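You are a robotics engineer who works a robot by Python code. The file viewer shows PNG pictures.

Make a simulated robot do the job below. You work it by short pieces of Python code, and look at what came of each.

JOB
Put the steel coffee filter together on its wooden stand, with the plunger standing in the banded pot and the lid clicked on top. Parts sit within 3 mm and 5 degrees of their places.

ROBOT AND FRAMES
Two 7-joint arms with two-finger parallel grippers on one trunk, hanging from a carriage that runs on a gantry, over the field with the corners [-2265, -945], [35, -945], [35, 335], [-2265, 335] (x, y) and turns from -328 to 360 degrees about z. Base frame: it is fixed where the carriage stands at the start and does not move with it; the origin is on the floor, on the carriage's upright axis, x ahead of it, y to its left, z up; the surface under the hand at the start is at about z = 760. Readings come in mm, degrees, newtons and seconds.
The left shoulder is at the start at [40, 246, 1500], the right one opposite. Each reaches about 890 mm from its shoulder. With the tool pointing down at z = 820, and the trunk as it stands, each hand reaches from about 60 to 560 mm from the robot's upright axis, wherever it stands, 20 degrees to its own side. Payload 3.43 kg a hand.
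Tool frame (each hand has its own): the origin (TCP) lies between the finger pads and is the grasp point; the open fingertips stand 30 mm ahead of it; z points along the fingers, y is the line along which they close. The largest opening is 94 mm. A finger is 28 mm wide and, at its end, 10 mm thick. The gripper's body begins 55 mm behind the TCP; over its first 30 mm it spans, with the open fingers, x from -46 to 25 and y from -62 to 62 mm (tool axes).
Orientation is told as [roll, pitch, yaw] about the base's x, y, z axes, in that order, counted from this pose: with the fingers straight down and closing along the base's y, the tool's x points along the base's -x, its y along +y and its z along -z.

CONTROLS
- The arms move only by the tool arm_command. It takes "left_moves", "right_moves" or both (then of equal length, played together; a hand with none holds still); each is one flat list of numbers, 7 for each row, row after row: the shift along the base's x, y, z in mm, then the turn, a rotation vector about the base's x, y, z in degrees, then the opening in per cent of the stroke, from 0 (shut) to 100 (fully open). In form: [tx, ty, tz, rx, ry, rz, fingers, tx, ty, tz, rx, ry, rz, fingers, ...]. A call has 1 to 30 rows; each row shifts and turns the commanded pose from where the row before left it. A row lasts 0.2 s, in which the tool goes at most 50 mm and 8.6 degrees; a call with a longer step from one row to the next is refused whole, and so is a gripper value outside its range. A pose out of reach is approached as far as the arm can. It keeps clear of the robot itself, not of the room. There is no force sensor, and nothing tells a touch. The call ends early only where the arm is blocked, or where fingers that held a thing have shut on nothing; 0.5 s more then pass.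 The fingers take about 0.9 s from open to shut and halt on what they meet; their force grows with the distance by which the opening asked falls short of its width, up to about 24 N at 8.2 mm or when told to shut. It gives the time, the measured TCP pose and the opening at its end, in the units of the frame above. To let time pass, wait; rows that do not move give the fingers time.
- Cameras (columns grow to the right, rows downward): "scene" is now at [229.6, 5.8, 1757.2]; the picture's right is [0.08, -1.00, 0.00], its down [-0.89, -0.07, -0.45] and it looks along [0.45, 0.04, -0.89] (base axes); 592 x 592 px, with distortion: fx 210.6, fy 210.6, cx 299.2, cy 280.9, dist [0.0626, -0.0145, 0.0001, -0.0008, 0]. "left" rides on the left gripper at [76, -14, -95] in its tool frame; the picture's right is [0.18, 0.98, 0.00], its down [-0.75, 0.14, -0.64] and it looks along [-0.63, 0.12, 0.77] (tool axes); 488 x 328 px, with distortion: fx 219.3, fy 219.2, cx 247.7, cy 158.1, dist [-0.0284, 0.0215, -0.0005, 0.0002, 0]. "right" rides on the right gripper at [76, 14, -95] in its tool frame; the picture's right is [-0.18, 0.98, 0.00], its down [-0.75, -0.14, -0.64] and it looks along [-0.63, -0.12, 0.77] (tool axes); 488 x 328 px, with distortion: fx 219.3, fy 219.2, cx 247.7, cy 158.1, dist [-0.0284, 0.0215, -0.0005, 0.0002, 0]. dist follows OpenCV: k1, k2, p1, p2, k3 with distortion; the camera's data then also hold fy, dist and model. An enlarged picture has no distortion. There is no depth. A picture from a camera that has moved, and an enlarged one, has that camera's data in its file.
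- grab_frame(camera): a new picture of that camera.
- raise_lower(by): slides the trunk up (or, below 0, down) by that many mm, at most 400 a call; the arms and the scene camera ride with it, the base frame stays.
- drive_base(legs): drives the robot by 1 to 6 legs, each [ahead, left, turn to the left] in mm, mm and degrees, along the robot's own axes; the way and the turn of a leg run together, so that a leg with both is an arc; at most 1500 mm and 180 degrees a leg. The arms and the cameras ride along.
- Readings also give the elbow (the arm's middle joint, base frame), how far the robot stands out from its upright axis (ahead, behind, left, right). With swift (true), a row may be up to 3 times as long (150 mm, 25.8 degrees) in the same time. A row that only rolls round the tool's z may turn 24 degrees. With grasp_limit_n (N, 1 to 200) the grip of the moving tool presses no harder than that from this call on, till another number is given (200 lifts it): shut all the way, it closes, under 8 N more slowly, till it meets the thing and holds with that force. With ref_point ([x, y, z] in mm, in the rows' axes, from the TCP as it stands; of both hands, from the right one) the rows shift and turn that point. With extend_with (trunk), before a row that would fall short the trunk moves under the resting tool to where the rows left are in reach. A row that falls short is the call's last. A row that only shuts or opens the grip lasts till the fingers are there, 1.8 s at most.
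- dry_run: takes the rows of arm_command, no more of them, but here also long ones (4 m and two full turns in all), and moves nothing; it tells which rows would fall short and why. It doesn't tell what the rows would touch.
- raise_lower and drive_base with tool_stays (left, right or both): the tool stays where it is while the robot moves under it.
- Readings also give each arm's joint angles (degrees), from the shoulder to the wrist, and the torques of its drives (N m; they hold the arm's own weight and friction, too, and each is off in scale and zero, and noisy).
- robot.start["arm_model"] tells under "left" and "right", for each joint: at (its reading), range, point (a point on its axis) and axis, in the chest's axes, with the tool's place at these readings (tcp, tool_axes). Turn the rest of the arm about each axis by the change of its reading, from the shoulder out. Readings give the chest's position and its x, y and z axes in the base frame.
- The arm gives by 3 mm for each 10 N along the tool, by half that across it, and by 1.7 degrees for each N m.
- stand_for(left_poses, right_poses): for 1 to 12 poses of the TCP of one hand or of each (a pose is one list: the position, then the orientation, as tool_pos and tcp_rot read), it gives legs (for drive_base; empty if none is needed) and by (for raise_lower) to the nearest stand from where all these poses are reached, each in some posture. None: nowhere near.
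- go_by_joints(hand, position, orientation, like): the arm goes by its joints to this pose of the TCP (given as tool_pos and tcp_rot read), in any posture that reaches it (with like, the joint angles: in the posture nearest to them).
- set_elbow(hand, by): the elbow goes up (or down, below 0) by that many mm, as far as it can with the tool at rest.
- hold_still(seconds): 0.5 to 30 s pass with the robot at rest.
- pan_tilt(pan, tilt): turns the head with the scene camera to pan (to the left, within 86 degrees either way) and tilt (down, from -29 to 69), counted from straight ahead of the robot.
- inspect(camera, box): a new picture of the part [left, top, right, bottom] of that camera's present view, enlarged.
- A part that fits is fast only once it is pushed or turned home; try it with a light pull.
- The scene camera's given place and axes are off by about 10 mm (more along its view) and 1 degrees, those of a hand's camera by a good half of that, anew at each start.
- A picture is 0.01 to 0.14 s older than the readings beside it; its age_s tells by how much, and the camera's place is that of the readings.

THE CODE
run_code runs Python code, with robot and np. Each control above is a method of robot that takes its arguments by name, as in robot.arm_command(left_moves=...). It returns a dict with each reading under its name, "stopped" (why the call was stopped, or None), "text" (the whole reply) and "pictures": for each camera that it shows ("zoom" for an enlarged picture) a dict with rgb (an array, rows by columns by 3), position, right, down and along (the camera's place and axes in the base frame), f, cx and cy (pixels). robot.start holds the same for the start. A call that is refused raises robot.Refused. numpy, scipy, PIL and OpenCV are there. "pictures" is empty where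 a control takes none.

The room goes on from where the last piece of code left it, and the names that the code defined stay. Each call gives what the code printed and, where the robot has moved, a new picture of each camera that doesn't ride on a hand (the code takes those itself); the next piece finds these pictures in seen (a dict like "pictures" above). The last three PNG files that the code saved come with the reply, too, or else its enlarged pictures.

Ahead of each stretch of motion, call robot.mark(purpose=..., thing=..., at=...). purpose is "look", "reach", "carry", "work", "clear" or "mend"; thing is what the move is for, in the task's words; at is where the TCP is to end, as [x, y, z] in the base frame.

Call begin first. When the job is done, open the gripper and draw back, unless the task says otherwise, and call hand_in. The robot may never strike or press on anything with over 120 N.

Request:
begin()

```text
The code runs in /workdir/runs/start0.
clock: 0.0
left_tool_pos: [399.8, 312.4, 1006.8]
left_tcp_rot: [0.0, -0.1, 0.0]
left_finger_gap: 94.1
left_joint angles: [-4.4, -0.7, 10.1, 105.3, 0.4, -100.9, -10.6]
left_joint torques: [8.23, 1.6, 0.29, 9.88, 0.01, 0.03, 0.03]
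left_elbow: [47.1, 247.8, 1159.3]
right_tool_pos: [576.8, -121.9, 1028.8]
right_tcp_rot: [0.1, 0.0, 0.0]
right_finger_gap: 94.1
right_joint angles: [27.7, -6.2, -11.8, 67.2, 1.2, -95.5, 12.1]
right_joint torques: [18.08, -3.45, -0.95, 8.37, 0.24, -0.11, -0.03]
right_elbow: [220.7, -204.3, 1214.9]
trunk travel left (down, up): [-653.0, 128.0]
robot x, y, heading: [-2.4, 0.8, 0.0]
stands out: [623.0, 94.0, 374.0, 309.0]
chest position: [0.6, 0.2, 1499.2]
chest axes: [[1.0, 0.0, 0.0], [0.0, 1.0, 0.0], [0.0, 0.0, 1.0]]
head pan, tilt: [4.8, 63.1]
at 0 s; pictures: scene
```

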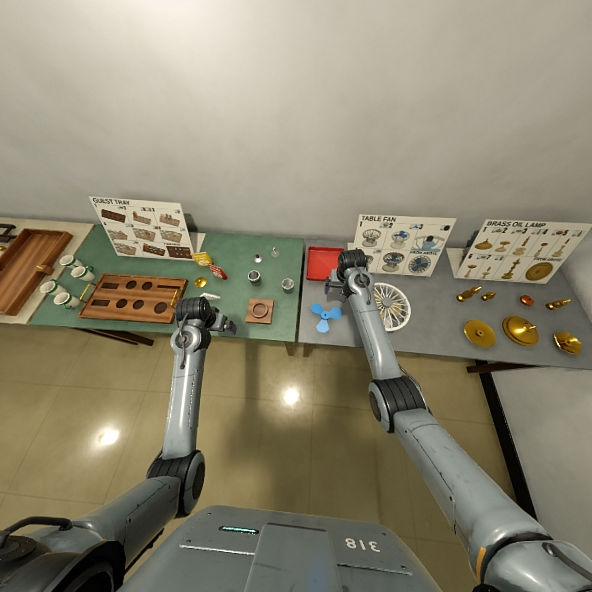

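```python
print(robot.start.keys())
r=robot.inspect(camera="scene", box=[225,235,315,325])
print(r['text'])
z=r['pictures']['zoom']; print({k:(v if k!='rgb' else v.shape) for k,v in z.items()})
r2=robot.inspect(camera="scene", box=[150,200,350,400])
```

```text
dict_keys(['stopped', 'text', 'clock', 'left_tool_pos', 'left_tcp_rot', 'left_finger_gap', 'left_joint angles', 'left_joint torques', 'left_elbow', 'right_tool_pos', 'right_tcp_rot', 'right_finger_gap', 'right_joint angles', 'right_joint torques', 'right_elbow', 'trunk travel left (down, up)', 'robot x, y, heading', 'stands out', 'chest position', 'chest axes', 'head pan, tilt', 'pictures', 'arm_model'])
6.60 times; it has an f, cx and cy of its own
{'position': array([ 229.6,    5.8, 1757.2]), 'right': array([ 0.0829, -0.9966,  0.    ]), 'down': array([-0.8885, -0.0739, -0.453 ]), 'along': array([ 0.4514,  0.0375, -0.8915]), 'f': 1389.9, 'cx': 486.8, 'cy': 302.0, 'age_s': 0.041, 'rgb': (592, 592, 3)}
at 0 s; pictures: 002_zoom.png, 003_zoom.png
```

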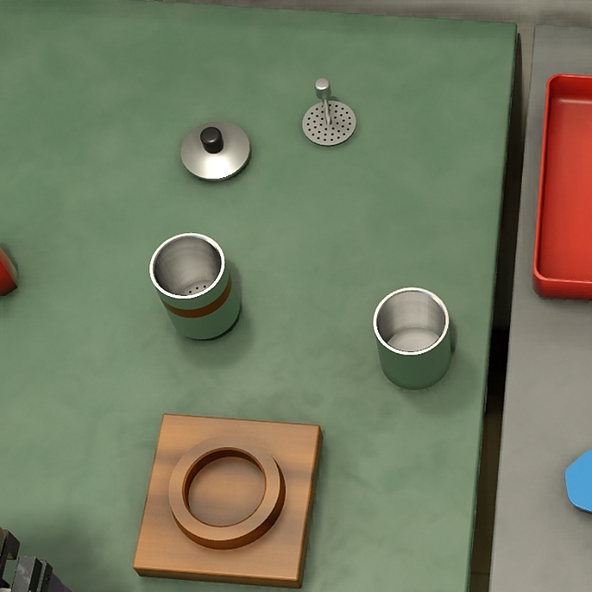

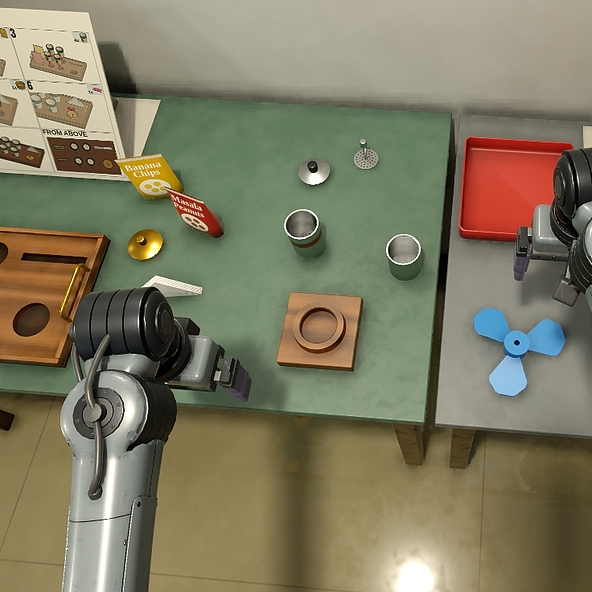

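```python
from PIL import Image
import cv2
def save(p,name): Image.fromarray(p['rgb']).save(name)
L=robot.grab_frame(camera="left"); R=robot.grab_frame(camera="right")
print(L['text']); print(R['text'])
pl=L['pictures']['left']; pr=R['pictures']['right']
print({k:(v if k!='rgb' else v.shape) for k,v in pl.items()})
print({k:(v if k!='rgb' else v.shape) for k,v in pr.items()})
Image.fromarray(cv2.resize(pl['rgb'],None,fx=2,fy=2,interpolation=cv2.INTER_CUBIC)).save('l.png')
Image.fromarray(cv2.resize(pr['rgb'],None,fx=2,fy=2,interpolation=cv2.INTER_CUBIC)).save('r.png')
print(robot.start['arm_model'])
```

```text
taken
taken
{'position': array([ 323. ,  297.9, 1101. ]), 'right': array([-0.1864,  0.9825, -0.0016]), 'down': array([0.7529, 0.1438, 0.6423]), 'along': array([ 0.6312,  0.1184, -0.7665]), 'f': 219.3, 'cx': 247.7, 'cy': 158.1, 'fy': 219.2, 'dist': array([-0.0284,  0.0215, -0.0005,  0.0002,  0.    ]), 'model': 'radial', 'age_s': 0.041, 'rgb': (328, 488, 3)}
{'position': array([ 499.9, -106.3, 1126.2]), 'right': array([ 0.1828,  0.9831, -0.0017]), 'down': array([ 0.7538, -0.139 ,  0.6423]), 'along': array([ 0.6312, -0.1186, -0.7665]), 'f': 219.3, 'cx': 247.7, 'cy': 158.1, 'fy': 219.2, 'dist': array([-0.0284,  0.0215, -0.0005,  0.0002,  0.    ]), 'model': 'radial', 'age_s': 0.031, 'rgb': (328, 488, 3)}
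{'left': {'at': [-4.37, -0.7, 10.14, 105.28, 0.41, -100.86, -10.56], 'range': [[-66.0, 170.0], [-23.0, 147.0], [-147.0, 147.0], [2.0, 144.0], [-84.0, 84.0], [-115.0, 115.0], [-172.0, 172.0]], 'point': [[40.0, 173.2, 0.0], [40.0, 246.2, 0.0], [32.3, 244.9, -101.3], [44.9, 247.5, -340.2], [324.3, 297.6, -317.6], [399.7, 311.6, -302.9], [399.7, 311.6, -357.9]], 'axis': [[0.0, -1.0, 0.0], [0.9971, 0.0, -0.0762], [0.0762, 0.0123, 0.997], [0.1764, -0.9843, -0.0014], [-0.1851, -0.0345, 0.9821], [0.1833, -0.9831, 0.0], [0.0001, 0.0, 1.0]], 'slides': [False, False, False, False, False, False, False], 'tcp': [399.7, 311.6, -492.9], 'tool_axes': [[-1.0, -0.0001, 0.0001], [-0.0001, 1.0, 0.0], [-0.0001, 0.0, -1.0]]}, 'right': {'at': [27.71, -6.16, -11.84, 67.2, 1.23, -95.54, 12.09], 'range': [[-66.0, 170.0], [-23.0, 147.0], [-147.0, 147.0], [2.0, 144.0], [-84.0, 84.0], [-115.0, 115.0], [-172.0, 172.0]], 'point': [[40.0, -173.2, 0.0], [40.0, -246.2, 0.0], [87.0, -235.3, -89.4], [223.4, -203.5, -283.3], [500.5, -137.9, -287.2], [576.6, -121.5, -279.6], [576.6, -121.6, -334.6]], 'axis': [[0.0, -1.0, 0.0], [-0.8853, 0.0, -0.4651], [0.4624, 0.1073, -0.8802], [0.2304, -0.9731, 0.0024], [0.0944, 0.0198, -0.9953], [0.2096, -0.9778, 0.0004], [0.0001, -0.0004, -1.0]], 'slides': [False, False, False, False, False, False, False], 'tcp': [576.6, -121.6, -469.6], 'tool_axes': [[-1.0, -0.0001, -0.0001], [-0.0001, 1.0, -0.0004], [0.0001, -0.0004, -1.0]]}}
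at 0 s; pictures: l.png, r.png
```

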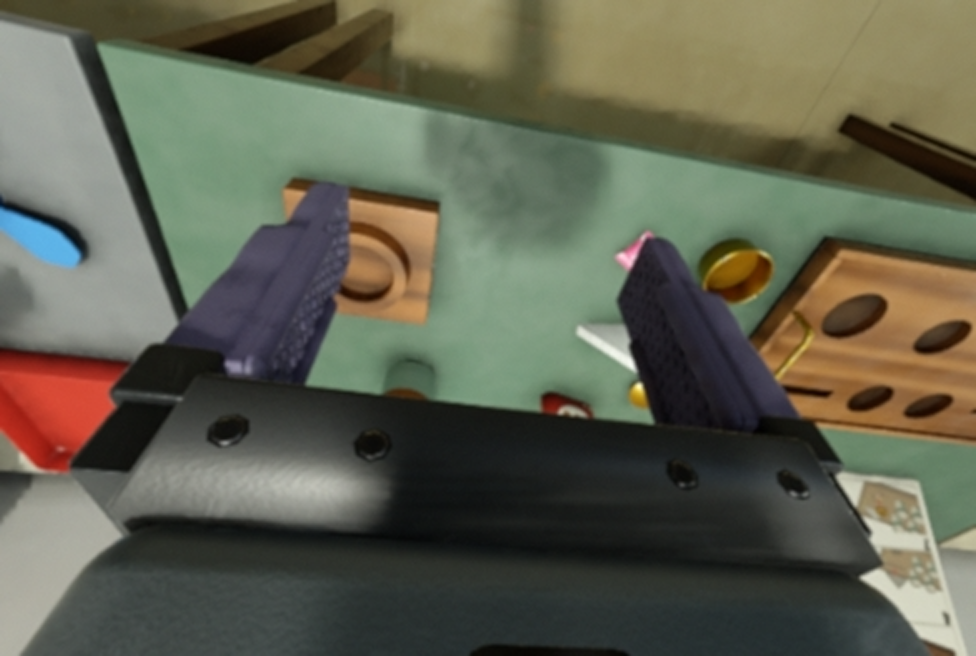

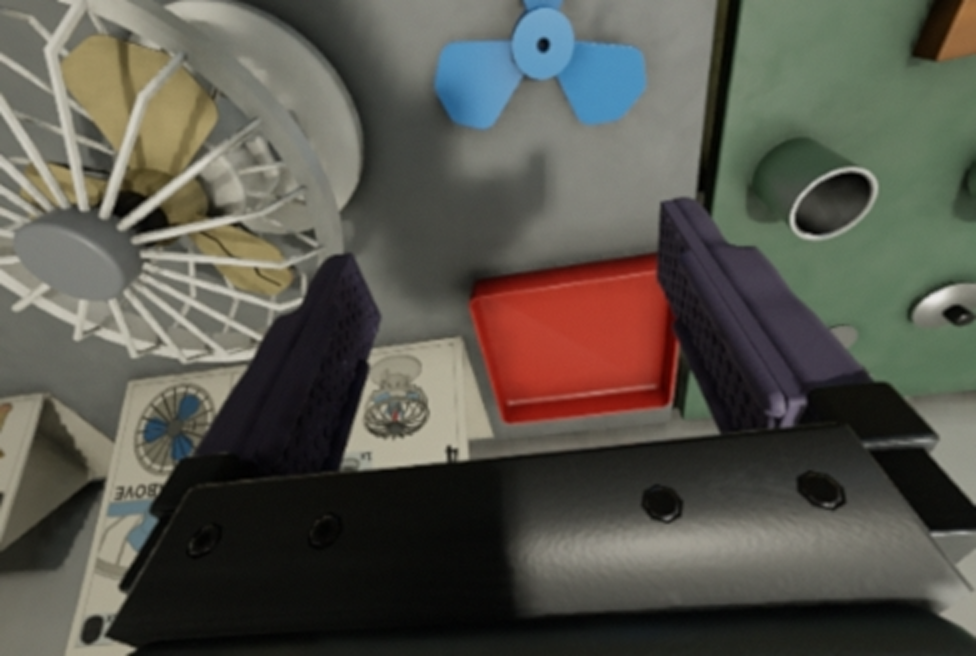

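```python
Z={}
def zoom(cam,box,name=None):
    p=robot.inspect(camera=cam,box=box)['pictures']['zoom']
    if name: Z[name]=p; save(p,name+'.png')
    return p
zoom('scene',[240,262,270,292],'band')
zoom('scene',[273,271,303,301],'plain')
zoom('scene',[248,240,284,276],'lidpl')
for k in Z: print(k,{a:(v if a!='rgb' else v.shape) for a,v in Z[k].items()})
```

```text
band {'position': array([ 229.6,    5.8, 1757.2]), 'right': array([ 0.0829, -0.9966,  0.    ]), 'down': array([-0.8885, -0.0739, -0.453 ]), 'along': array([ 0.4514,  0.0375, -0.8915]), 'f': 3233.0, 'cx': 971.6, 'cy': 355.7, 'age_s': 0.041, 'rgb': (592, 592, 3)}
plain {'position': array([ 229.6,    5.8, 1757.2]), 'right': array([ 0.0829, -0.9966,  0.    ]), 'down': array([-0.8885, -0.0739, -0.453 ]), 'along': array([ 0.4514,  0.0375, -0.8915]), 'f': 3233.0, 'cx': 467.7, 'cy': 217.4, 'age_s': 0.041, 'rgb': (592, 592, 3)}
lidpl {'position': array([ 229.6,    5.8, 1757.2]), 'right': array([ 0.0829, -0.9966,  0.    ]), 'down': array([-0.8885, -0.0739, -0.453 ]), 'along': array([ 0.4514,  0.0375, -0.8915]), 'f': 3233.0, 'cx': 803.6, 'cy': 646.6, 'age_s': 0.041, 'rgb': (592, 592, 3)}
at 0 s; pictures: band.png, plain.png, lidpl.png
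```

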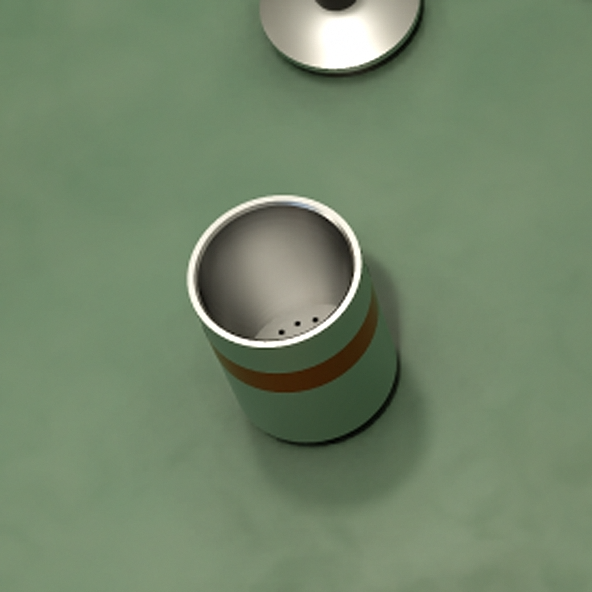

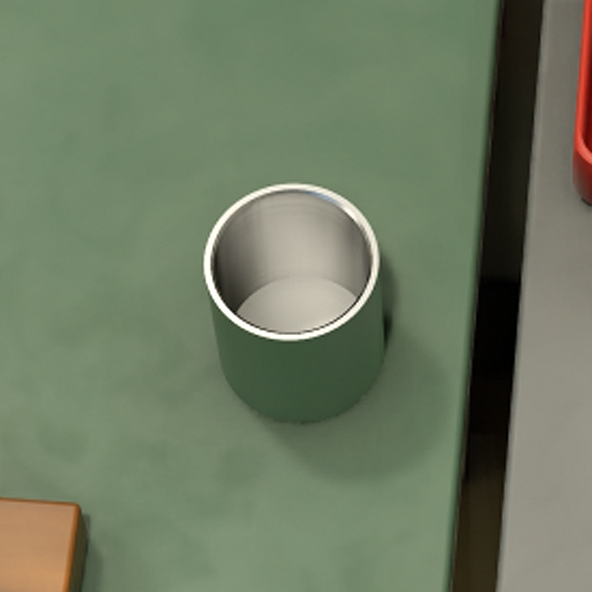

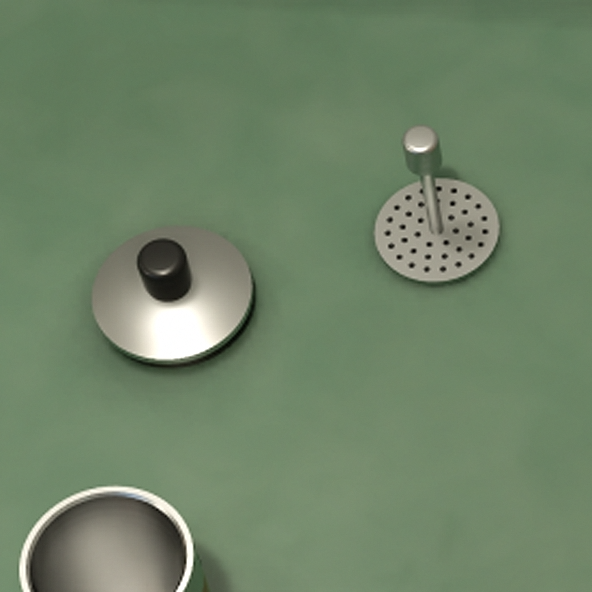

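```python
def ray(p,u,v):
    if 'dist' in p and p.get('dist') is not None:
        K=np.array([[p['f'],0,p['cx']],[0,p.get('fy',p['f']),p['cy']],[0,0,1]])
        x,y=cv2.undistortPoints(np.array([[[u,v]]],float),K,np.array(p['dist']))[0,0]
    else:
        x=(u-p['cx'])/p['f']; y=(v-p['cy'])/p['f']
    d=np.array(p['along'])+x*np.array(p['right'])+y*np.array(p['down'])
    return np.array(p['position']),d/np.linalg.norm(d)
def onz(p,u,v,z):
    o,d=ray(p,u,v); return o+d*(z-o[2])/d[2]
def proj(p,X):
    X=np.atleast_2d(X)-np.array(p['position'])
    x=X@np.array(p['right']); y=X@np.array(p['down']); z=X@np.array(p['along'])
    x=x/z;y=y/z
    if p.get('dist') is not None:
        k1,k2,p1,p2,k3=p['dist']; r2=x*x+y*y; s=1+k1*r2+k2*r2**2+k3*r2**3
        x,y=x*s+2*p1*x*y+p2*(r2+2*x*x), y*s+p1*(r2+2*y*y)+2*p2*x*y
    return np.stack([p['cx']+p['f']*x,p['cy']+p.get('fy',p['f'])*y],1)
def circ(c,r,z,n=90):
    a=np.linspace(0,2*np.pi,n); return np.stack([c[0]+r*np.cos(a),c[1]+r*np.sin(a),np.full(n,z)],1)
np.set_printoptions(precision=1,suppress=True)
zoom('scene',[242,292,278,328],'stand')
zoom('right',[360,55,460,135],'r_plain')
zoom('left',[130,80,240,210],'l_stand')
for z in (760,820,830):
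    print(z,'plain rim',onz(Z['plain'],292,261,z), np.linalg.norm(onz(Z['plain'],204,261,z)-onz(Z['plain'],380,261,z)))
    print(z,'band rim',onz(Z['band'],275,271,z), np.linalg.norm(onz(Z['band'],187,278,z)-onz(Z['band'],363,264,z)))
print('plain bot front',onz(Z['plain'],300,422,760),'band',onz(Z['band'],318,444,760))
print('lid',onz(Z['lidpl'],172,293,768),onz(Z['lidpl'],92,298,768),onz(Z['lidpl'],253,288,768))
print('pl',onz(Z['lidpl'],437,230,762),onz(Z['lidpl'],375,233,762),onz(Z['lidpl'],499,227,762))
```

```text
760 plain rim [712.8 106.5 760. ] 60.48117326187374
760 band rim [747.5 293.9 760. ] 61.426778440389626
820 plain rim [683.7 100.5 820. ] 56.842113498824794
820 band rim [716.3 276.6 820. ] 57.73082305889804
830 plain rim [678.8  99.5 830. ] 56.235603538316624
830 band rim [711.1 273.7 830. ] 57.11483049531616
plain bot front [653.2  97.4 760. ] band [682.3 267.2 760. ]
lid [855.1 288.1 768. ] [850.5 316.7 768. ] [859.7 259.1 768. ]
pl [894.3 197.  762. ] [891.1 219.6 762. ] [897.6 174.3 762. ]
at 0 s; pictures: stand.png, r_plain.png, l_stand.png
```

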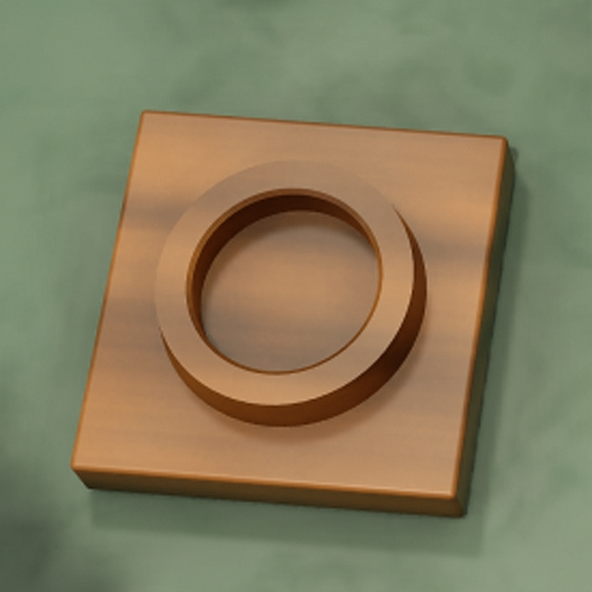

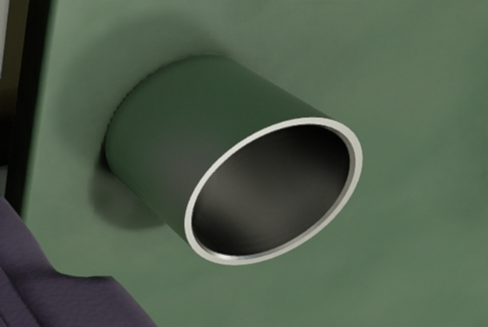

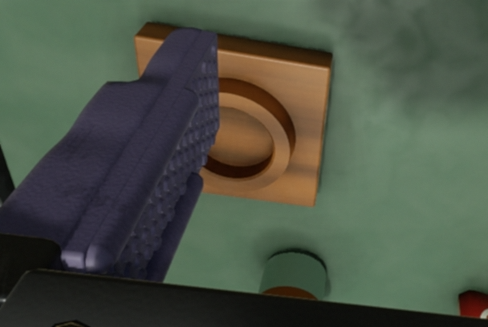

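```python
print('stand',onz(Z['stand'],284,281,788),onz(Z['stand'],186,290,788),onz(Z['stand'],382,272,788))
poses=[[682,100,815,0,0,0],[682,100,900,0,0,0],[575,228,830,0,0,0],[575,228,1050,0,0,0],[709,273,825,0,0,0],[905,197,825,0,0,0],[905,197,900,0,0,0],[865,288,800,0,0,0],[865,288,880,0,0,0]]
print(robot.stand_for(left_poses=poses)['text'])
print(robot.stand_for(right_poses=poses)['text'])
S0=robot.start['pictures']['scene']
zoom('scene',[335,245,435,345],'fan')
print(onz(S0,490,380,0),onz(S0,530,520,0),onz(S0,298,342,760),onz(S0,30,323,760),onz(S0,590,366,760), onz(S0,303,239,760))
```

```text
stand [552.9 225.8 788. ] [547.4 256.  788. ] [558.4 195.5 788. ]
legs: [[35.2, 75.0, 0.0], [0.0, 0.0, -60.0]]
by: -400.0
legs: [[35.2, 150.0, 0.0], [0.0, 0.0, 90.0]]
by: -400.0
[  427.6 -1374.3     0. ] [ -293.9 -1359.3     0. ] [419.3  27.  760. ] [ 418.3 1252.6  760. ] [  437.6 -1199.4   760. ] [1012.4   48.3  760. ]
at 0 s; pictures: scene, fan.png
```

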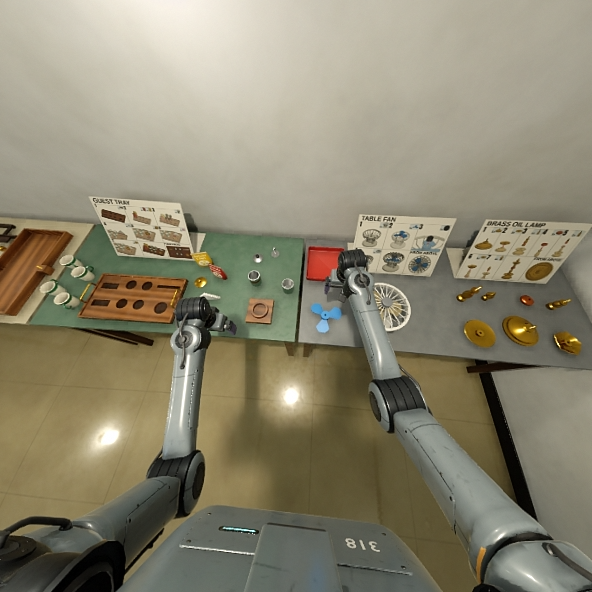

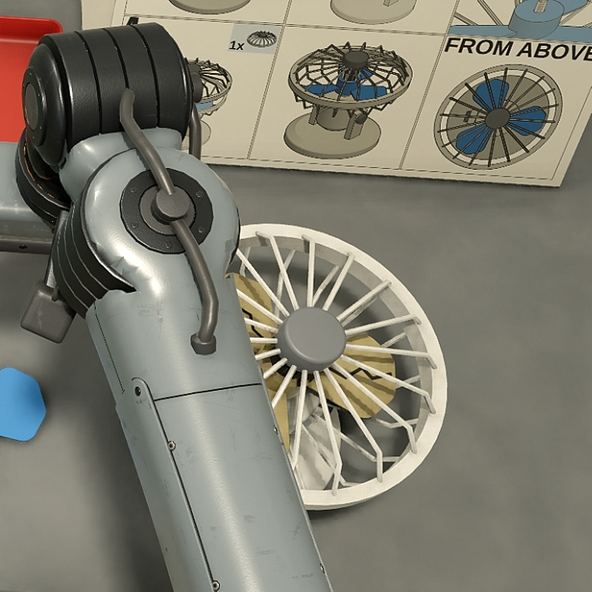

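```python
def tri(obs):
    A=np.zeros((3,3));b=np.zeros(3);rs=[]
    for p,u,v in obs:
        o,d=ray(p,u,v);M=np.eye(3)-np.outer(d,d);A+=M;b+=M@o;rs.append((o,M))
    X=np.linalg.solve(A,b);return X,[round(float(np.linalg.norm(M@(X-o))),1) for o,M in rs]
print('fan top',tri([(Z['fan'],312,338),(pr,77/2,255/2)]))
print('plain rim',tri([(Z['plain'],292,261),(Z['r_plain'],274,191)]))
print('stand corner',tri([(Z['stand'],72,468),(Z['l_stand'],333,68)]),tri([(Z['stand'],142,111),(Z['l_stand'],314,207)]),tri([(Z['stand'],458,499),(Z['l_stand'],136,37)]))
from scipy.spatial.transform import Rotation as Rot
from scipy.optimize import least_squares
AM=robot.start['arm_model']
def fk(hand,q):
    m=AM[hand];T=np.eye(4);pts=[]
    for i in range(7):
        a=np.array(m['axis'][i]);a=a/np.linalg.norm(a);p=np.array(m['point'][i])
        pts.append((T@np.r_[p,1])[:3])
        Rm=Rot.from_rotvec(a*np.radians(q[i]-m['at'][i])).as_matrix()
        Ti=np.eye(4);Ti[:3,:3]=Rm;Ti[:3,3]=p-Rm@p;T=T@Ti
    return (T@np.r_[m['tcp'],1])[:3],T[:3,:3]@np.array(m['tool_axes']).T,pts
R0=np.diag([-1.,1,-1])
def ik(hand,P,Rt,base,q0):
    bx,by,bz,h=base;Rb=Rot.from_euler('z',h,degrees=True).as_matrix()
    Pc=Rb.T@(np.array(P)-[bx,by,bz]);Rc=Rb.T@Rt
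    rg=np.array(AM[hand]['range'])
    def f(q):
        p,Rm,_=fk(hand,q);return np.r_[p-Pc,300*Rot.from_matrix(Rm@Rc.T).as_rotvec(),0.02*(q-q0)]
    s=least_squares(f,q0,bounds=(rg[:,0],rg[:,1]));pts=fk(hand,s.x)[2]
    return s.x,np.linalg.norm(s.fun[:6]),Rb@pts[3]+[bx,by,bz]
q0=np.array(AM['left']['at'])
for base in [(35,75,1200,-60),(35,75,1150,-60),(35,100,1200,-70),(35,50,1150,-50)]:
    print(base)
    for P in poses:
        q,e,el=ik('left',P[:3],R0,base,q0);print('  ',P[:3],q,round(e,1),el)
```

```text
fan top (array([ 572.6, -323.6,  948.3]), [0.0, 0.0])
plain rim (array([671.6,  97.6, 847.2]), [1.0, 1.0])
stand corner (array([491.3, 283.9, 777. ]), [0.6, 0.6]) (array([608.2, 282.7, 782.7]), [0.0, 0.0]) (array([491.2, 162.8, 780. ]), [1.0, 1.0])
(35, 75, 1200, -60)
   [682, 100, 815] [   5.     6.3   51.   108.1    0.1 -115.     8.7] 7.9 [345.5 151.8 868.9]
   [682, 100, 900] [   5.5    6.8   51.   115.3    0.  -115.     8.7] 63.8 [349.6 151.  869.9]
   [575, 228, 830] [  -3.4  -10.    71.6  128.9    0.1 -115.   -11.9] 22.8 [237.2 157.1 861.2]
   [575, 228, 1050] [  -2.1   -6.3   71.8  144.     0.  -115.   -11.9] 169.6 [260.5 161.9 859.9]
   [709, 273, 825] [   4.    13.8   73.4  101.7    0.1 -115.   -14. ] 7.6 [379.2 191.1 879.6]
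   [905, 197, 825] [ 27.7  42.   50.8  48.3   6.4 -97.2  -8.3] 0.0 [ 543.8  175.9 1000.8]
   [905, 197, 900] [  29.1   44.4   48.3   55.9    8.4 -107.4   -9.6] 0.0 [ 551.9  179.3 1012.8]
   [865, 288, 800] [ 15.5  39.1  64.9  57.    5.8 -98.6 -16.5] 0.0 [511.3 213.2 967.2]
   [865, 288, 880] [  16.    42.    62.9   65.     8.1 -109.5  -17.8] 0.0 [521.3 219.4 979.6]
(35, 75, 1150, -60)
   [682, 100, 815] [   5.2    6.5   51.   112.5    0.  -115.     8.7] 41.0 [347.  151.4 819.2]
   [682, 100, 900] [   6.2    7.7   50.9  118.9    0.  -115.     8.7] 96.0 [356.1 150.  821.6]
   [575, 228, 830] [  -3.6  -10.9   71.5  134.5    0.1 -115.   -11.9] 55.3 [232.2 156.  811.8]
   [575, 228, 1050] [  -0.7   -2.2   71.9  144.     0.  -115.   -11.9] 205.3 [285.3 167.1 810.2]
   [709, 273, 825] [   4.3   14.6   73.4  105.4    0.  -115.   -14. ] 40.4 [383.4 192.1 831.1]
   [905, 197, 825] [  28.4   43.3   49.3   53.9    7.9 -104.2   -9.3] 0.0 [548.2 178.  957.3]
   [905, 197, 900] [  31.4   47.    45.9   58.6    8.8 -113.1   -9.7] 0.0 [561.3 182.  978.1]
   [865, 288, 800] [  15.7   40.6   63.7   62.6    7.5 -105.6  -17.5] 0.0 [516.4 216.6 923.4]
   [865, 288, 880] [  18.7   44.3   64.    67.8    0.2 -115.   -11.9] 2.1 [532.9 218.8 943.5]
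(35, 100, 1200, -70)
   [682, 100, 815] [   2.5    5.    63.2  110.8    0.1 -115.     6.6] 9.9 [343.5 139.4 865.8]
   [682, 100, 900] [   2.7    5.4   63.3  118.4    0.  -115.     6.6] 65.8 [346.1 139.  866.3]
   [575, 228, 830] [  -1.   -11.9   85.3  130.1    0.1 -115.   -15.5] 22.3 [242.  136.4 862.1]
   [575, 228, 1050] [  -0.6   -7.1   85.4  144.     0.1 -115.   -15.4] 170.5 [269.5 143.9 859.9]
   [709, 273, 825] [   0.8   13.1   86.3  103.1    0.1 -115.   -16.5] 9.2 [383.  177.1 877.2]
   [905, 197, 825] [ 15.6  44.1  66.3  53.    8.4 -99.3 -11.5] 0.0 [545.5 166.3 988.1]
   [905, 197, 900] [  15.9   47.1   64.2   60.    10.4 -109.3  -12.6] 0.0 [ 555.4  171.5 1001.7]
   [865, 288, 800] [  5.2  39.6  79.9  59.9   7.2 -99.8 -19.4] 0.0 [514.5 202.6 959.9]
   [865, 288, 880] [   4.4   42.7   78.6   67.6    9.5 -110.7  -20.5] 0.0 [525.3 210.6 973. ]
(35, 50, 1150, -50)
   [682, 100, 815] [   9.4    7.8   39.2  108.     0.  -115.    10.1] 37.2 [349.9 159.6 825.5]
   [682, 100, 900] [  11.     9.1   39.   113.8    0.  -115.    10.2] 91.9 [361.1 157.5 829.3]
   [575, 228, 830] [  -4.4   -7.2   58.5  131.6    0.  -115.    -8.8] 56.2 [230.7 174.8 810.3]
   [575, 228, 1050] [  -0.7   -1.1   58.8  144.     0.  -115.    -8.8] 202.8 [272.3 181.2 810.6]
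   [709, 273, 825] [   8.8   15.9   60.5  101.9    0.  -115.   -11.7] 36.4 [381.2 205.  837.6]
   [905, 197, 825] [  41.6   39.9   34.7   45.4    5.3 -100.4   -6.1] 0.0 [544.5 184.9 981. ]
   [905, 197, 900] [  45.1   42.2   31.4   50.9    6.1 -109.5   -6.5] 0.0 [554.4 187.1 999.7]
   [865, 288, 800] [  27.5   39.    48.8   56.6    5.3 -103.1  -14.4] 0.0 [512.  224.6 939. ]
   [865, 288, 880] [  30.3   42.5   45.8   62.5    6.5 -113.   -15.1] 0.0 [525.5 230.1 958.3]
at 0 s; pictures: none, as the robot has not moved
```

```python
def ik2(hand,P,Rt,base,q0):
    bx,by,bz,h=base;Rb=Rot.from_euler('z',h,degrees=True).as_matrix()
    Pc=Rb.T@(np.array(P)-[bx,by,bz]);Rc=Rb.T@Rt
    rg=np.array(AM[hand]['range'])
    def f(q):
        p,Rm,_=fk(hand,q);m=np.minimum(q-rg[:,0],rg[:,1]-q)
        return np.r_[p-Pc,300*Rot.from_matrix(Rm@Rc.T).as_rotvec(),0.003*(q-q0),0.05*np.maximum(0,12-m)]
    best=None
    for qs in (q0,np.array([-20,60,40,100,40,-90,-30.])):
        s=least_squares(f,qs,bounds=(rg[:,0],rg[:,1]))
        if best is None or s.cost<best.cost: best=s
    s=best;pts=fk(hand,s.x)[2]
    return s.x,np.linalg.norm(s.fun[:6]),Rb@pts[3]+[bx,by,bz]
PP=[[672,98,835],[672,98,900],[552,224,860],[705,270,840],[705,270,960],[552,224,960],[892,197,835],[892,197,900],[852,287,805],[552,224,1040]]
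for base in [(35,75,1300,-60),(35,75,1260,-60),(35,0,1260,-50),(35,0,1220,-45),(35,60,1300,-70)]:
    print(base)
    for P in PP:
        q,e,el=ik2('left',P[:3],R0,base,q0);print('  ',P[:3],q,round(e,1),el)
```

```text
(35, 75, 1300, -60)
   [672, 98, 835] [   0.5    4.3   47.1  101.1   10.  -104.8    3.1] 0.0 [322.2 166.4 964.1]
   [672, 98, 900] [   3.3    5.4   49.7  108.5    2.3 -114.8    8.1] 0.0 [336.3 156.9 966.7]
   [552, 224, 860] [ -11.9  -11.9   62.7  124.1   16.3 -108.8  -18.7] 0.0 [203.3 190.1 967.1]
   [705, 270, 840] [   1.5   10.5   70.7   93.6    8.5 -104.2  -19.2] 0.0 [356.2 192.6 972.6]
   [705, 270, 960] [   4.    13.4   73.2  105.4    0.  -115.   -13.7] 31.7 [377.3 190.  978.8]
   [552, 224, 960] [  -4.9  -14.6   71.4  136.2    0.  -115.   -12.1] 40.2 [209.7 151.  965.1]
   [892, 197, 835] [ 26.1  40.3  53.2  37.7   3.  -84.5  -5.8] 0.0 [ 536.3  175.6 1090.8]
   [892, 197, 900] [ 24.8  39.2  52.8  50.7   6.5 -96.   -8.5] 0.0 [ 530.6  175.3 1083.7]
   [852, 287, 805] [ 14.6  37.2  67.   45.3   1.3 -84.8 -13.2] 0.0 [ 503.1  212.1 1058.7]
   [552, 224, 1040] [  -5.1  -15.3   71.4  144.     0.  -115.   -12.1] 92.1 [205.3 150.1 965.9]
(35, 75, 1260, -60)
   [672, 98, 835] [   2.3    4.6   49.3  105.9    3.5 -110.9    7.3] 0.0 [329.1 159.4 925.3]
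   [672, 98, 900] [   4.     4.9   50.6  112.3    0.  -115.     9.2] 25.9 [335.9 152.4 926.7]
   [552, 224, 860] [  -4.4  -13.1   71.5  129.     0.1 -115.   -12.1] 1.4 [218.6 153.1 923.6]
   [705, 270, 840] [   2.6   11.6   72.3   98.4    3.  -110.2  -15.5] 0.0 [364.3 191.1 934.8]
   [705, 270, 960] [   4.2   14.2   73.2  108.2    0.  -115.   -13.7] 57.7 [381.7 191.1 940.4]
   [552, 224, 960] [  -5.2  -15.4   71.3  140.7    0.  -115.   -12.1] 66.0 [204.8 150.  926. ]
   [892, 197, 835] [ 25.   39.1  53.3  46.6   5.3 -91.9  -7.7] 0.0 [ 531.   174.9 1044.1]
   [892, 197, 900] [  25.    39.9   51.7   55.8    8.  -101.8   -9.5] 0.0 [ 533.2  177.1 1047. ]
   [852, 287, 805] [ 14.1  36.1  66.7  53.6   3.9 -92.  -15.2] 0.0 [ 498.3  210.4 1013.8]
   [552, 224, 1040] [  -4.2  -12.8   71.6  144.     0.  -115.   -12.1] 120.7 [220.6 153.2 923.3]
(35, 0, 1260, -50)
   [672, 98, 835] [   4.5    5.9   44.6  103.1    3.  -110.5    2.3] 0.0 [324.  127.  928.1]
   [672, 98, 900] [   6.3    6.5   45.6  109.3    0.  -115.     4. ] 23.7 [333.1 121.7 930.3]
   [552, 224, 860] [  -3.5   -8.5   67.4  124.7    0.  -115.   -17.7] 3.4 [226.9 120.5 920.6]
   [705, 270, 840] [   5.9   15.3   65.6   92.4    2.8 -108.7  -19.1] 0.0 [368.2 167.8 943.7]
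   [705, 270, 960] [   8.1   18.7   66.   101.5    0.  -115.   -17.4] 50.2 [389.4 171.4 953.1]
   [552, 224, 960] [  -4.2  -10.1   67.3  135.8    0.  -115.   -17.7] 68.6 [217.4 117.4 921.4]
   [892, 197, 835] [ 36.2  41.1  42.1  33.9   1.8 -86.4  -7.8] 0.0 [ 535.8  157.2 1078.8]
   [892, 197, 900] [ 35.1  40.4  42.   46.1   4.3 -97.6  -9.8] 0.0 [ 532.3  156.7 1073.4]
   [852, 287, 805] [ 23.6  40.4  56.   41.1   0.3 -86.9 -15.1] 0.0 [ 505.1  195.  1046. ]
   [552, 224, 1040] [  -4.3  -10.4   67.3  143.5    0.  -115.   -17.7] 121.1 [215.7 116.9 921.6]
(35, 0, 1220, -45)
   [672, 98, 835] [   8.8    7.    38.2  104.4    0.  -115.     6.3] 4.6 [333.7 135.2 893.9]
   [672, 98, 900] [   9.4    7.5   38.1  109.6    0.  -115.     6.3] 47.4 [337.8 134.7 895.1]
   [552, 224, 860] [  -4.6   -7.6   58.7  128.2    0.  -115.   -14. ] 29.8 [216.5 140.6 880.4]
   [705, 270, 840] [   9.6   16.8   57.9   94.9    1.4 -114.2  -15.7] 0.0 [373.7 184.  910.6]
   [705, 270, 960] [  12.1   19.8   57.8  101.8   -0.  -115.   -14.9] 73.3 [393.6 187.2 920.6]
   [552, 224, 960] [  -5.1   -8.4   58.6  138.5    0.  -115.   -14. ] 95.2 [211.  139.2 880.9]
   [892, 197, 835] [ 42.9  38.2  33.6  36.    2.6 -90.9  -6.8] 0.0 [ 531.7  167.2 1050.7]
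   [892, 197, 900] [  43.2   38.6   32.6   45.6    4.2 -100.9   -8. ] 0.0 [ 532.8  167.8 1052.6]
   [852, 287, 805] [ 29.6  38.1  47.3  45.6   1.6 -92.4 -14.3] 0.0 [ 499.3  205.1 1011.1]
   [552, 224, 1040] [  -4.3   -7.    58.7  144.     0.  -115.   -14. ] 148.1 [220.3 141.5 880.2]
(35, 60, 1300, -70)
   [672, 98, 835] [  -2.1    1.7   64.9  104.2   10.  -105.1   -4.6] 0.0 [316.6 118.8 962. ]
   [672, 98, 900] [   1.2    3.2   68.7  111.8    0.  -115.     1.2] 1.4 [331.5 105.5 963.7]
   [552, 224, 860] [  -8.2  -14.1   82.6  123.1   19.8 -109.1  -31.5] 0.0 [215.8 130.1 966.7]
   [705, 270, 840] [  -1.8   11.5   88.1   92.4    9.2 -103.9  -27.1] 0.0 [368.8 148.9 974.3]
   [705, 270, 960] [  -0.3   15.1   91.1  104.1    0.  -115.   -21. ] 30.4 [390.4 149.  981. ]
   [552, 224, 960] [   0.8  -14.3   93.4  135.2    0.  -115.   -23.4] 40.8 [230.9  85.5 964. ]
   [892, 197, 835] [ 11.8  43.5  73.5  41.3   3.2 -86.  -11.3] 0.0 [ 538.2  142.5 1081.3]
   [892, 197, 900] [ 11.1  42.6  72.5  53.3   7.2 -97.1 -14.3] 0.0 [ 534.4  142.2 1076.9]
   [852, 287, 805] [  2.2  40.4  86.7  43.8   0.4 -84.2 -17.9] 0.0 [ 512.4  179.6 1062.5]
   [552, 224, 1040] [   0.9  -15.6   93.4  143.9    0.1 -115.   -23.4] 92.8 [223.6  82.5 965.4]
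at 0 s; pictures: none, as the robot has not moved
```

```python
LOG=[]
def show(r):
    print('stopped',r['stopped'],'| t',r.get('clock'),'pos',r.get('left_tool_pos'),'rot',r.get('left_tcp_rot'),'gap',r.get('left_finger_gap'))
    print('  q',r.get('left_joint angles'),'tq',r.get('left_joint torques'),'chest',r.get('chest position'),'base',r.get('robot x, y, heading'))
    LOG.append(r)
zoom('right',[400,100,488,190],'r_lid')
robot.mark(purpose="reach",thing="plain lower pot",at=[672,98,835])
r=robot.drive_base(legs=[[-13.0,85.5,-65]],tool_stays="left")
print(r['text']);LOG.append(r)
```

```text
clock: 4.0
left_tool_pos: [398.9, 313.4, 1005.9]
left_tcp_rot: [-0.1, 0.1, 0.2]
left_finger_gap: 94.1
left_joint angles: [-17.2, -10.8, 33.9, 119.2, 6.5, -99.1, -18.4]
left_joint torques: [2.84, 2.62, 0.54, 9.49, 0.03, 0.01, 0.11]
left_elbow: [50.1, 227.5, 1170.8]
right_tool_pos: [484.4, -306.8, 1029.9]
right_tcp_rot: [0.0, 0.0, -23.2]
right_finger_gap: 94.1
right_joint angles: [27.7, -6.2, -11.8, 67.2, 1.2, -95.5, 12.1]
right_joint torques: [18.59, -3.22, -0.84, 8.18, 0.26, -0.03, -0.02]
right_elbow: [126.0, -246.3, 1216.3]
trunk travel left (down, up): [-653.0, 128.0]
robot x, y, heading: [1.9, 33.3, -23.2]
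stands out: [623.0, 108.0, 478.0, 309.0]
chest position: [1.4, 30.4, 1498.9]
chest axes: [[0.9199, -0.3922, 0.0], [0.3922, 0.9199, 0.0001], [0.0, -0.0001, 1.0]]
head pan, tilt: [4.8, 63.1]
cut short: leg 1
at 4 s; pictures: scene, r_lid.png
```

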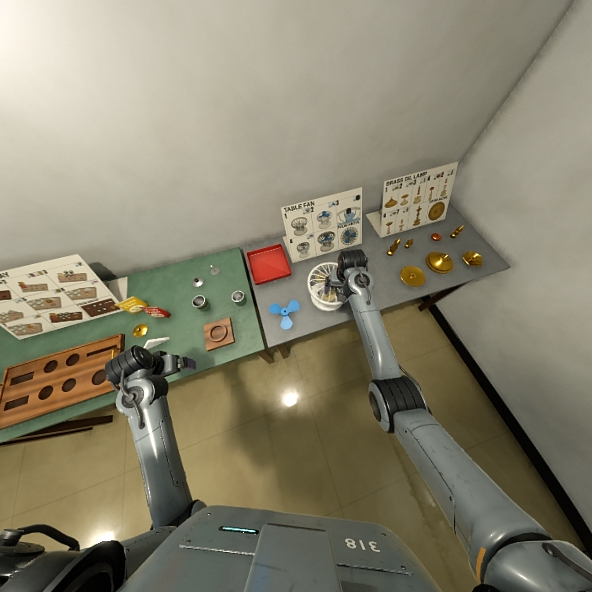

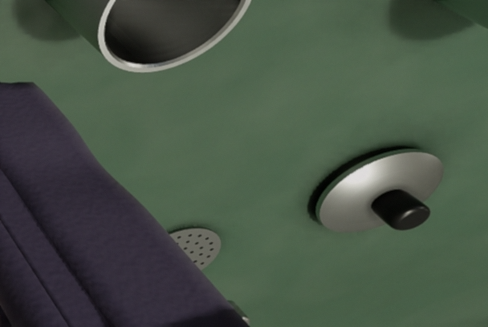

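```python
print(LOG[-1]['stopped'])
def zat(cam,P,half,name,ref=None):
    ref=ref or robot.grab_frame(camera=cam)['pictures'][cam]
    u,v=proj(ref,np.array(P,float))[0];H,W=ref['rgb'].shape[:2]
    hx=half*W/H;hy=half
    u=min(max(u,hx),W-hx);v=min(max(v,hy),H-hy)
    p=robot.inspect(camera=cam,box=[int(round(u-hx)),int(round(v-hy)),int(round(u+hx)),int(round(v+hy))])['pictures']['zoom']
    p['cam']=cam;p['st']=len(LOG);Z[name]=p;return p
for k in ('band','plain','lidpl','stand'): Z[k]['cam']='scene';Z[k]['st']=0
for k in ('r_plain','r_lid'): Z[k]['cam']='right';Z[k]['st']=0
Z['l_stand']['cam']='left';Z['l_stand']['st']=0
zat('scene',[552,224,790],22,'s1_stand');zat('scene',[672,98,810],20,'s1_plain');zat('scene',[705,270,810],20,'s1_band');zat('scene',[872,242,790],22,'s1_lidpl')
def tile(names,fn,cols=2):
    ims=[Z[n]['rgb'] if isinstance(n,str) else n for n in names]
    h=max(i.shape[0] for i in ims);w=max(i.shape[1] for i in ims);rows=(len(ims)+cols-1)//cols
    T=np.zeros((h*rows,w*cols,3),np.uint8)
    for k,i in enumerate(ims): T[(k//cols)*h:(k//cols)*h+i.shape[0],(k%cols)*w:(k%cols)*w+i.shape[1]]=i
    Image.fromarray(T).save(fn)
tile(['s1_stand','s1_plain','s1_band','s1_lidpl'],'t.png')
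def hand(cam='left',fn='l.png',s=2):
    p=robot.grab_frame(camera=cam)['pictures'][cam];p['cam']=cam;p['st']=len(LOG)
    Image.fromarray(cv2.resize(p['rgb'],None,fx=s,fy=s,interpolation=cv2.INTER_CUBIC)).save(fn);return p
hand('right','r.png')
print(robot.dry_run(left_moves=[30,-22,0,0,0,0,100]*4)['text'])
```

```text
None
every row is in reach
at 4 s; pictures: scene, t.png, r.png
```

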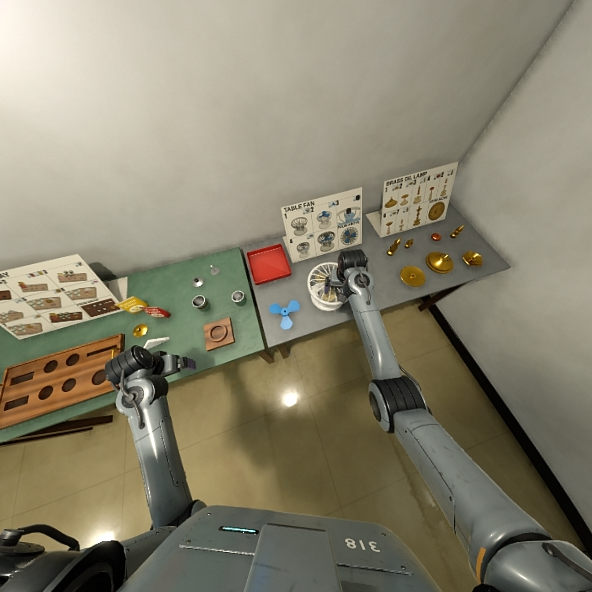

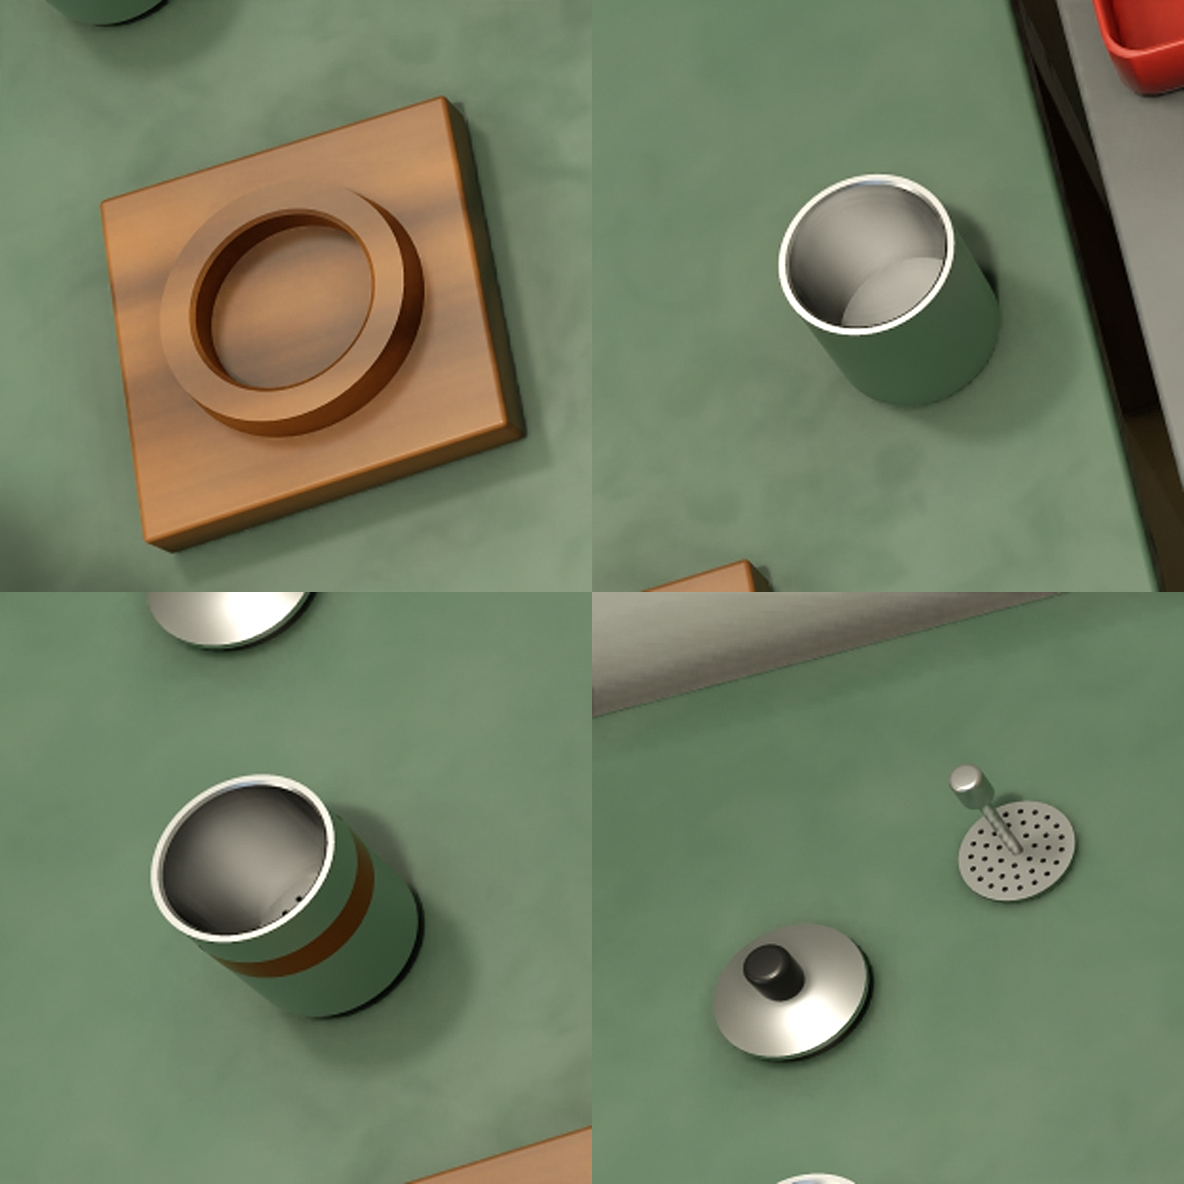

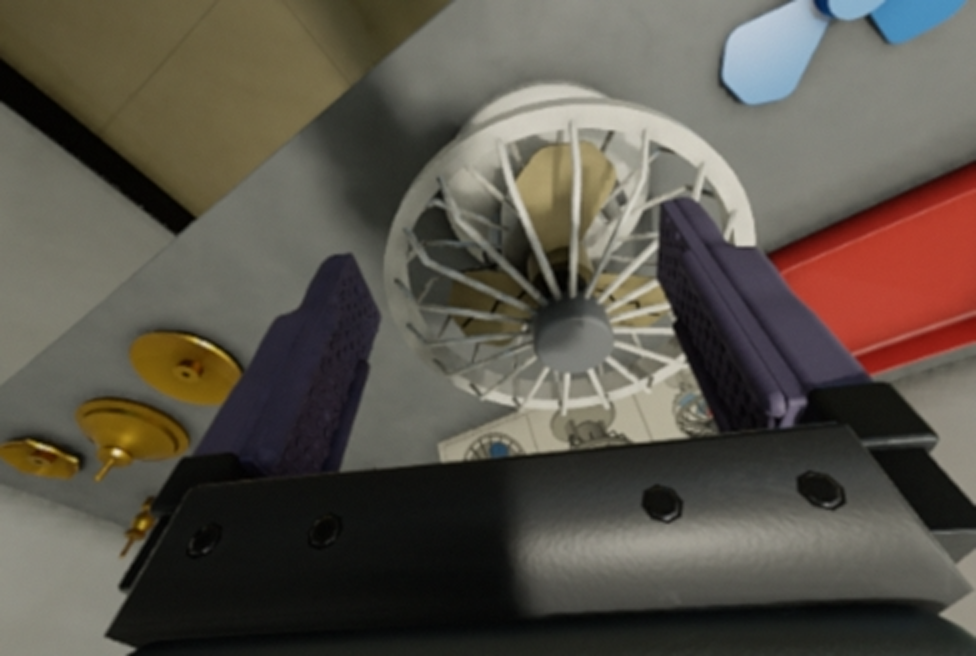

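```python
CMD=np.array([399.6,312.2,1006.6]);GRIP=100.
def rows_for(pts,step=40,grip=None,rot=None,ease=True):
    """polyline from CMD through pts, resampled"""
    P=np.vstack([CMD]+[np.array(p,float) for p in pts]);s=np.r_[0,np.cumsum(np.linalg.norm(np.diff(P,axis=0),axis=1))]
    n=max(1,int(np.ceil(s[-1]/step)))
    if rot is not None: n=max(n,int(np.ceil(np.linalg.norm(rot)/6)))
    t=np.linspace(0,1,n+1)
    if ease and n>=3:
        n+=1;t=np.linspace(0,1,n+1);t=0.6*t+0.4*(0.5-0.5*np.cos(np.pi*t))
    Q=np.stack([np.interp(t*s[-1],s,P[:,i]) for i in range(3)],1);D=np.diff(Q,axis=0)
    g=GRIP if grip is None else grip
    rr=np.zeros(3) if rot is None else np.array(rot,float)
    return [[*map(float,d),*map(float,rr*dt),float(g)] for d,dt in zip(D,np.diff(t))]
def play(rows,**kw):
    global CMD,GRIP
    flat=[x for r_ in rows for x in r_]
    d=robot.dry_run(left_moves=flat)['text']
    if 'every row is in reach' not in d:
        print('DRY:',d);return None
    r=robot.arm_command(left_moves=flat,**kw)
    CMD=CMD+np.array(rows)[:,:3].sum(0);GRIP=rows[-1][6]
    show(r);print('  cmd',CMD);r['cmd']=CMD.copy()
    extra=[l for l in r['text'].split('\n') if not any(l.startswith(k) for k in ('clock','left_','right_','trunk','robot x','stands','chest','head'))]
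    if extra: print('  ',extra)
    return r
def go(pts,step=40,grip=None,rot=None,**kw): return play(rows_for(pts,step,grip,rot),**kw)
r=go([[540,205,950]])
print(r['pictures'].keys())
H={}
H['a']=hand()
```

```text
stopped None | t 5.6 pos [540.8, 206.7, 950.4] rot [0.0, 0.2, 0.2] gap 94.1
  q [2.4, 0.9, 16.2, 89.0, 8.9, -91.5, -1.7] tq [9.61, 2.48, 0.59, 9.94, -0.06, 0.16, 0.0] chest [1.4, 30.4, 1499.0] base [1.9, 33.3, -23.2]
  cmd [540. 205. 950.]
   ["left joints allow a turn about the tool's z of: [250.0, -240.0]"]
dict_keys([])
at 6 s; pictures: scene, l.png
```

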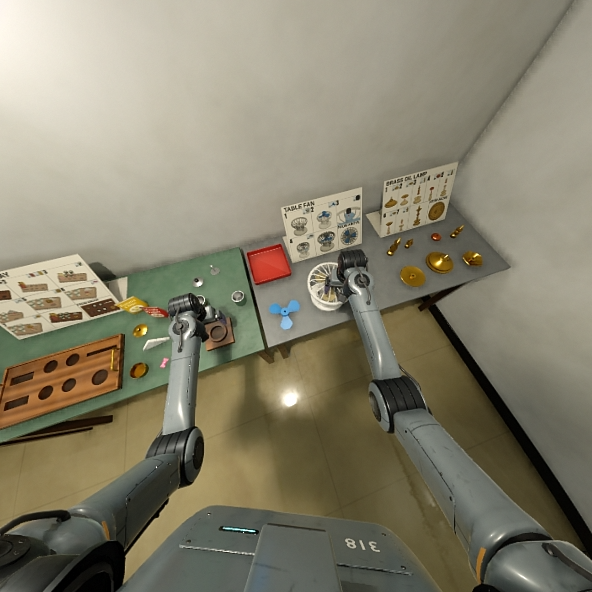

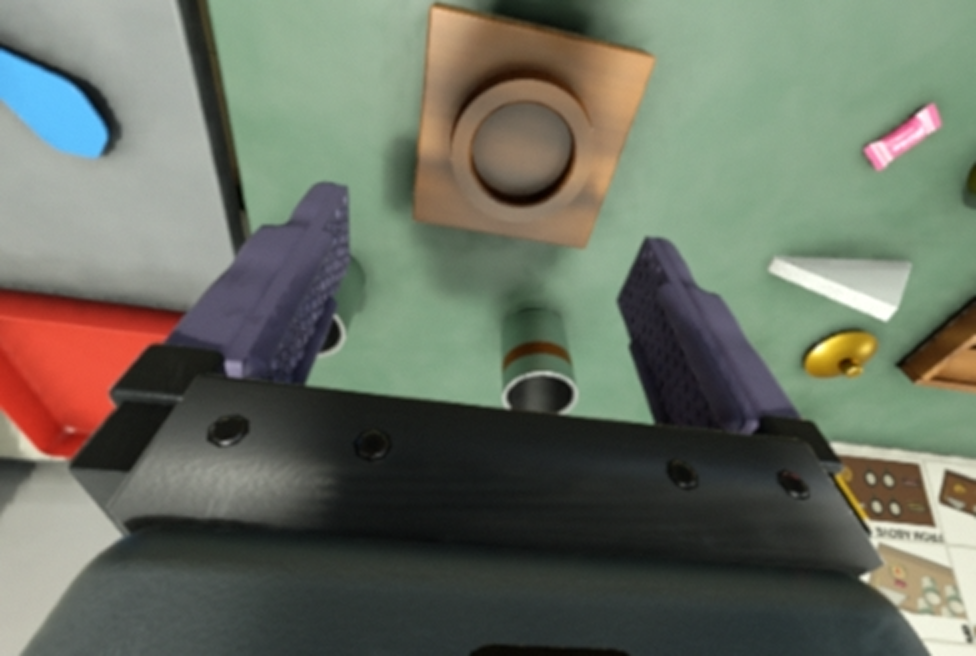

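```python
def zb(cam,box,name):
    p=robot.inspect(camera=cam,box=box)['pictures']['zoom'];p['cam']=cam;p['st']=len(LOG);Z[name]=p;return p
zb('left',[170,0,364,130],'a_stand');zb('left',[200,32,322,114],'a_ring');zb('left',[220,145,320,212],'a_band')
zb('left',[80,80,230,181],'a_f1');zb('left',[260,110,410,211],'a_f2')
zb('scene',[180,290,240,350],'a_scene')
tile(['a_stand','a_ring','a_band','a_f1','a_f2'],'t.png');tile(['a_scene'],'t2.png',1)
np.set_printoptions(precision=4)
for k in ('a_stand','a_ring'): print({a:(v if a!='rgb' else v.shape) for a,v in Z[k].items()})
np.set_printoptions(precision=2)
```

```text
{'position': array([ 464.3,  191.3, 1045.6]), 'right': array([-0.1882,  0.9822, -0.0011]), 'down': array([0.7553, 0.1454, 0.6391]), 'along': array([ 0.6278,  0.1194, -0.7692]), 'f': 546.7, 'cx': 195.5, 'cy': 397.5, 'age_s': 0.025, 'rgb': (327, 488, 3), 'cam': 'left', 'st': 2}
{'position': array([ 464.3,  191.3, 1045.6]), 'right': array([-0.1882,  0.9822, -0.0011]), 'down': array([0.7553, 0.1454, 0.6391]), 'along': array([ 0.6278,  0.1194, -0.7692]), 'f': 866.4, 'cx': 191.0, 'cy': 501.9, 'age_s': 0.025, 'rgb': (327, 488, 3), 'cam': 'left', 'st': 2}
at 6 s; pictures: t.png, t2.png
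```

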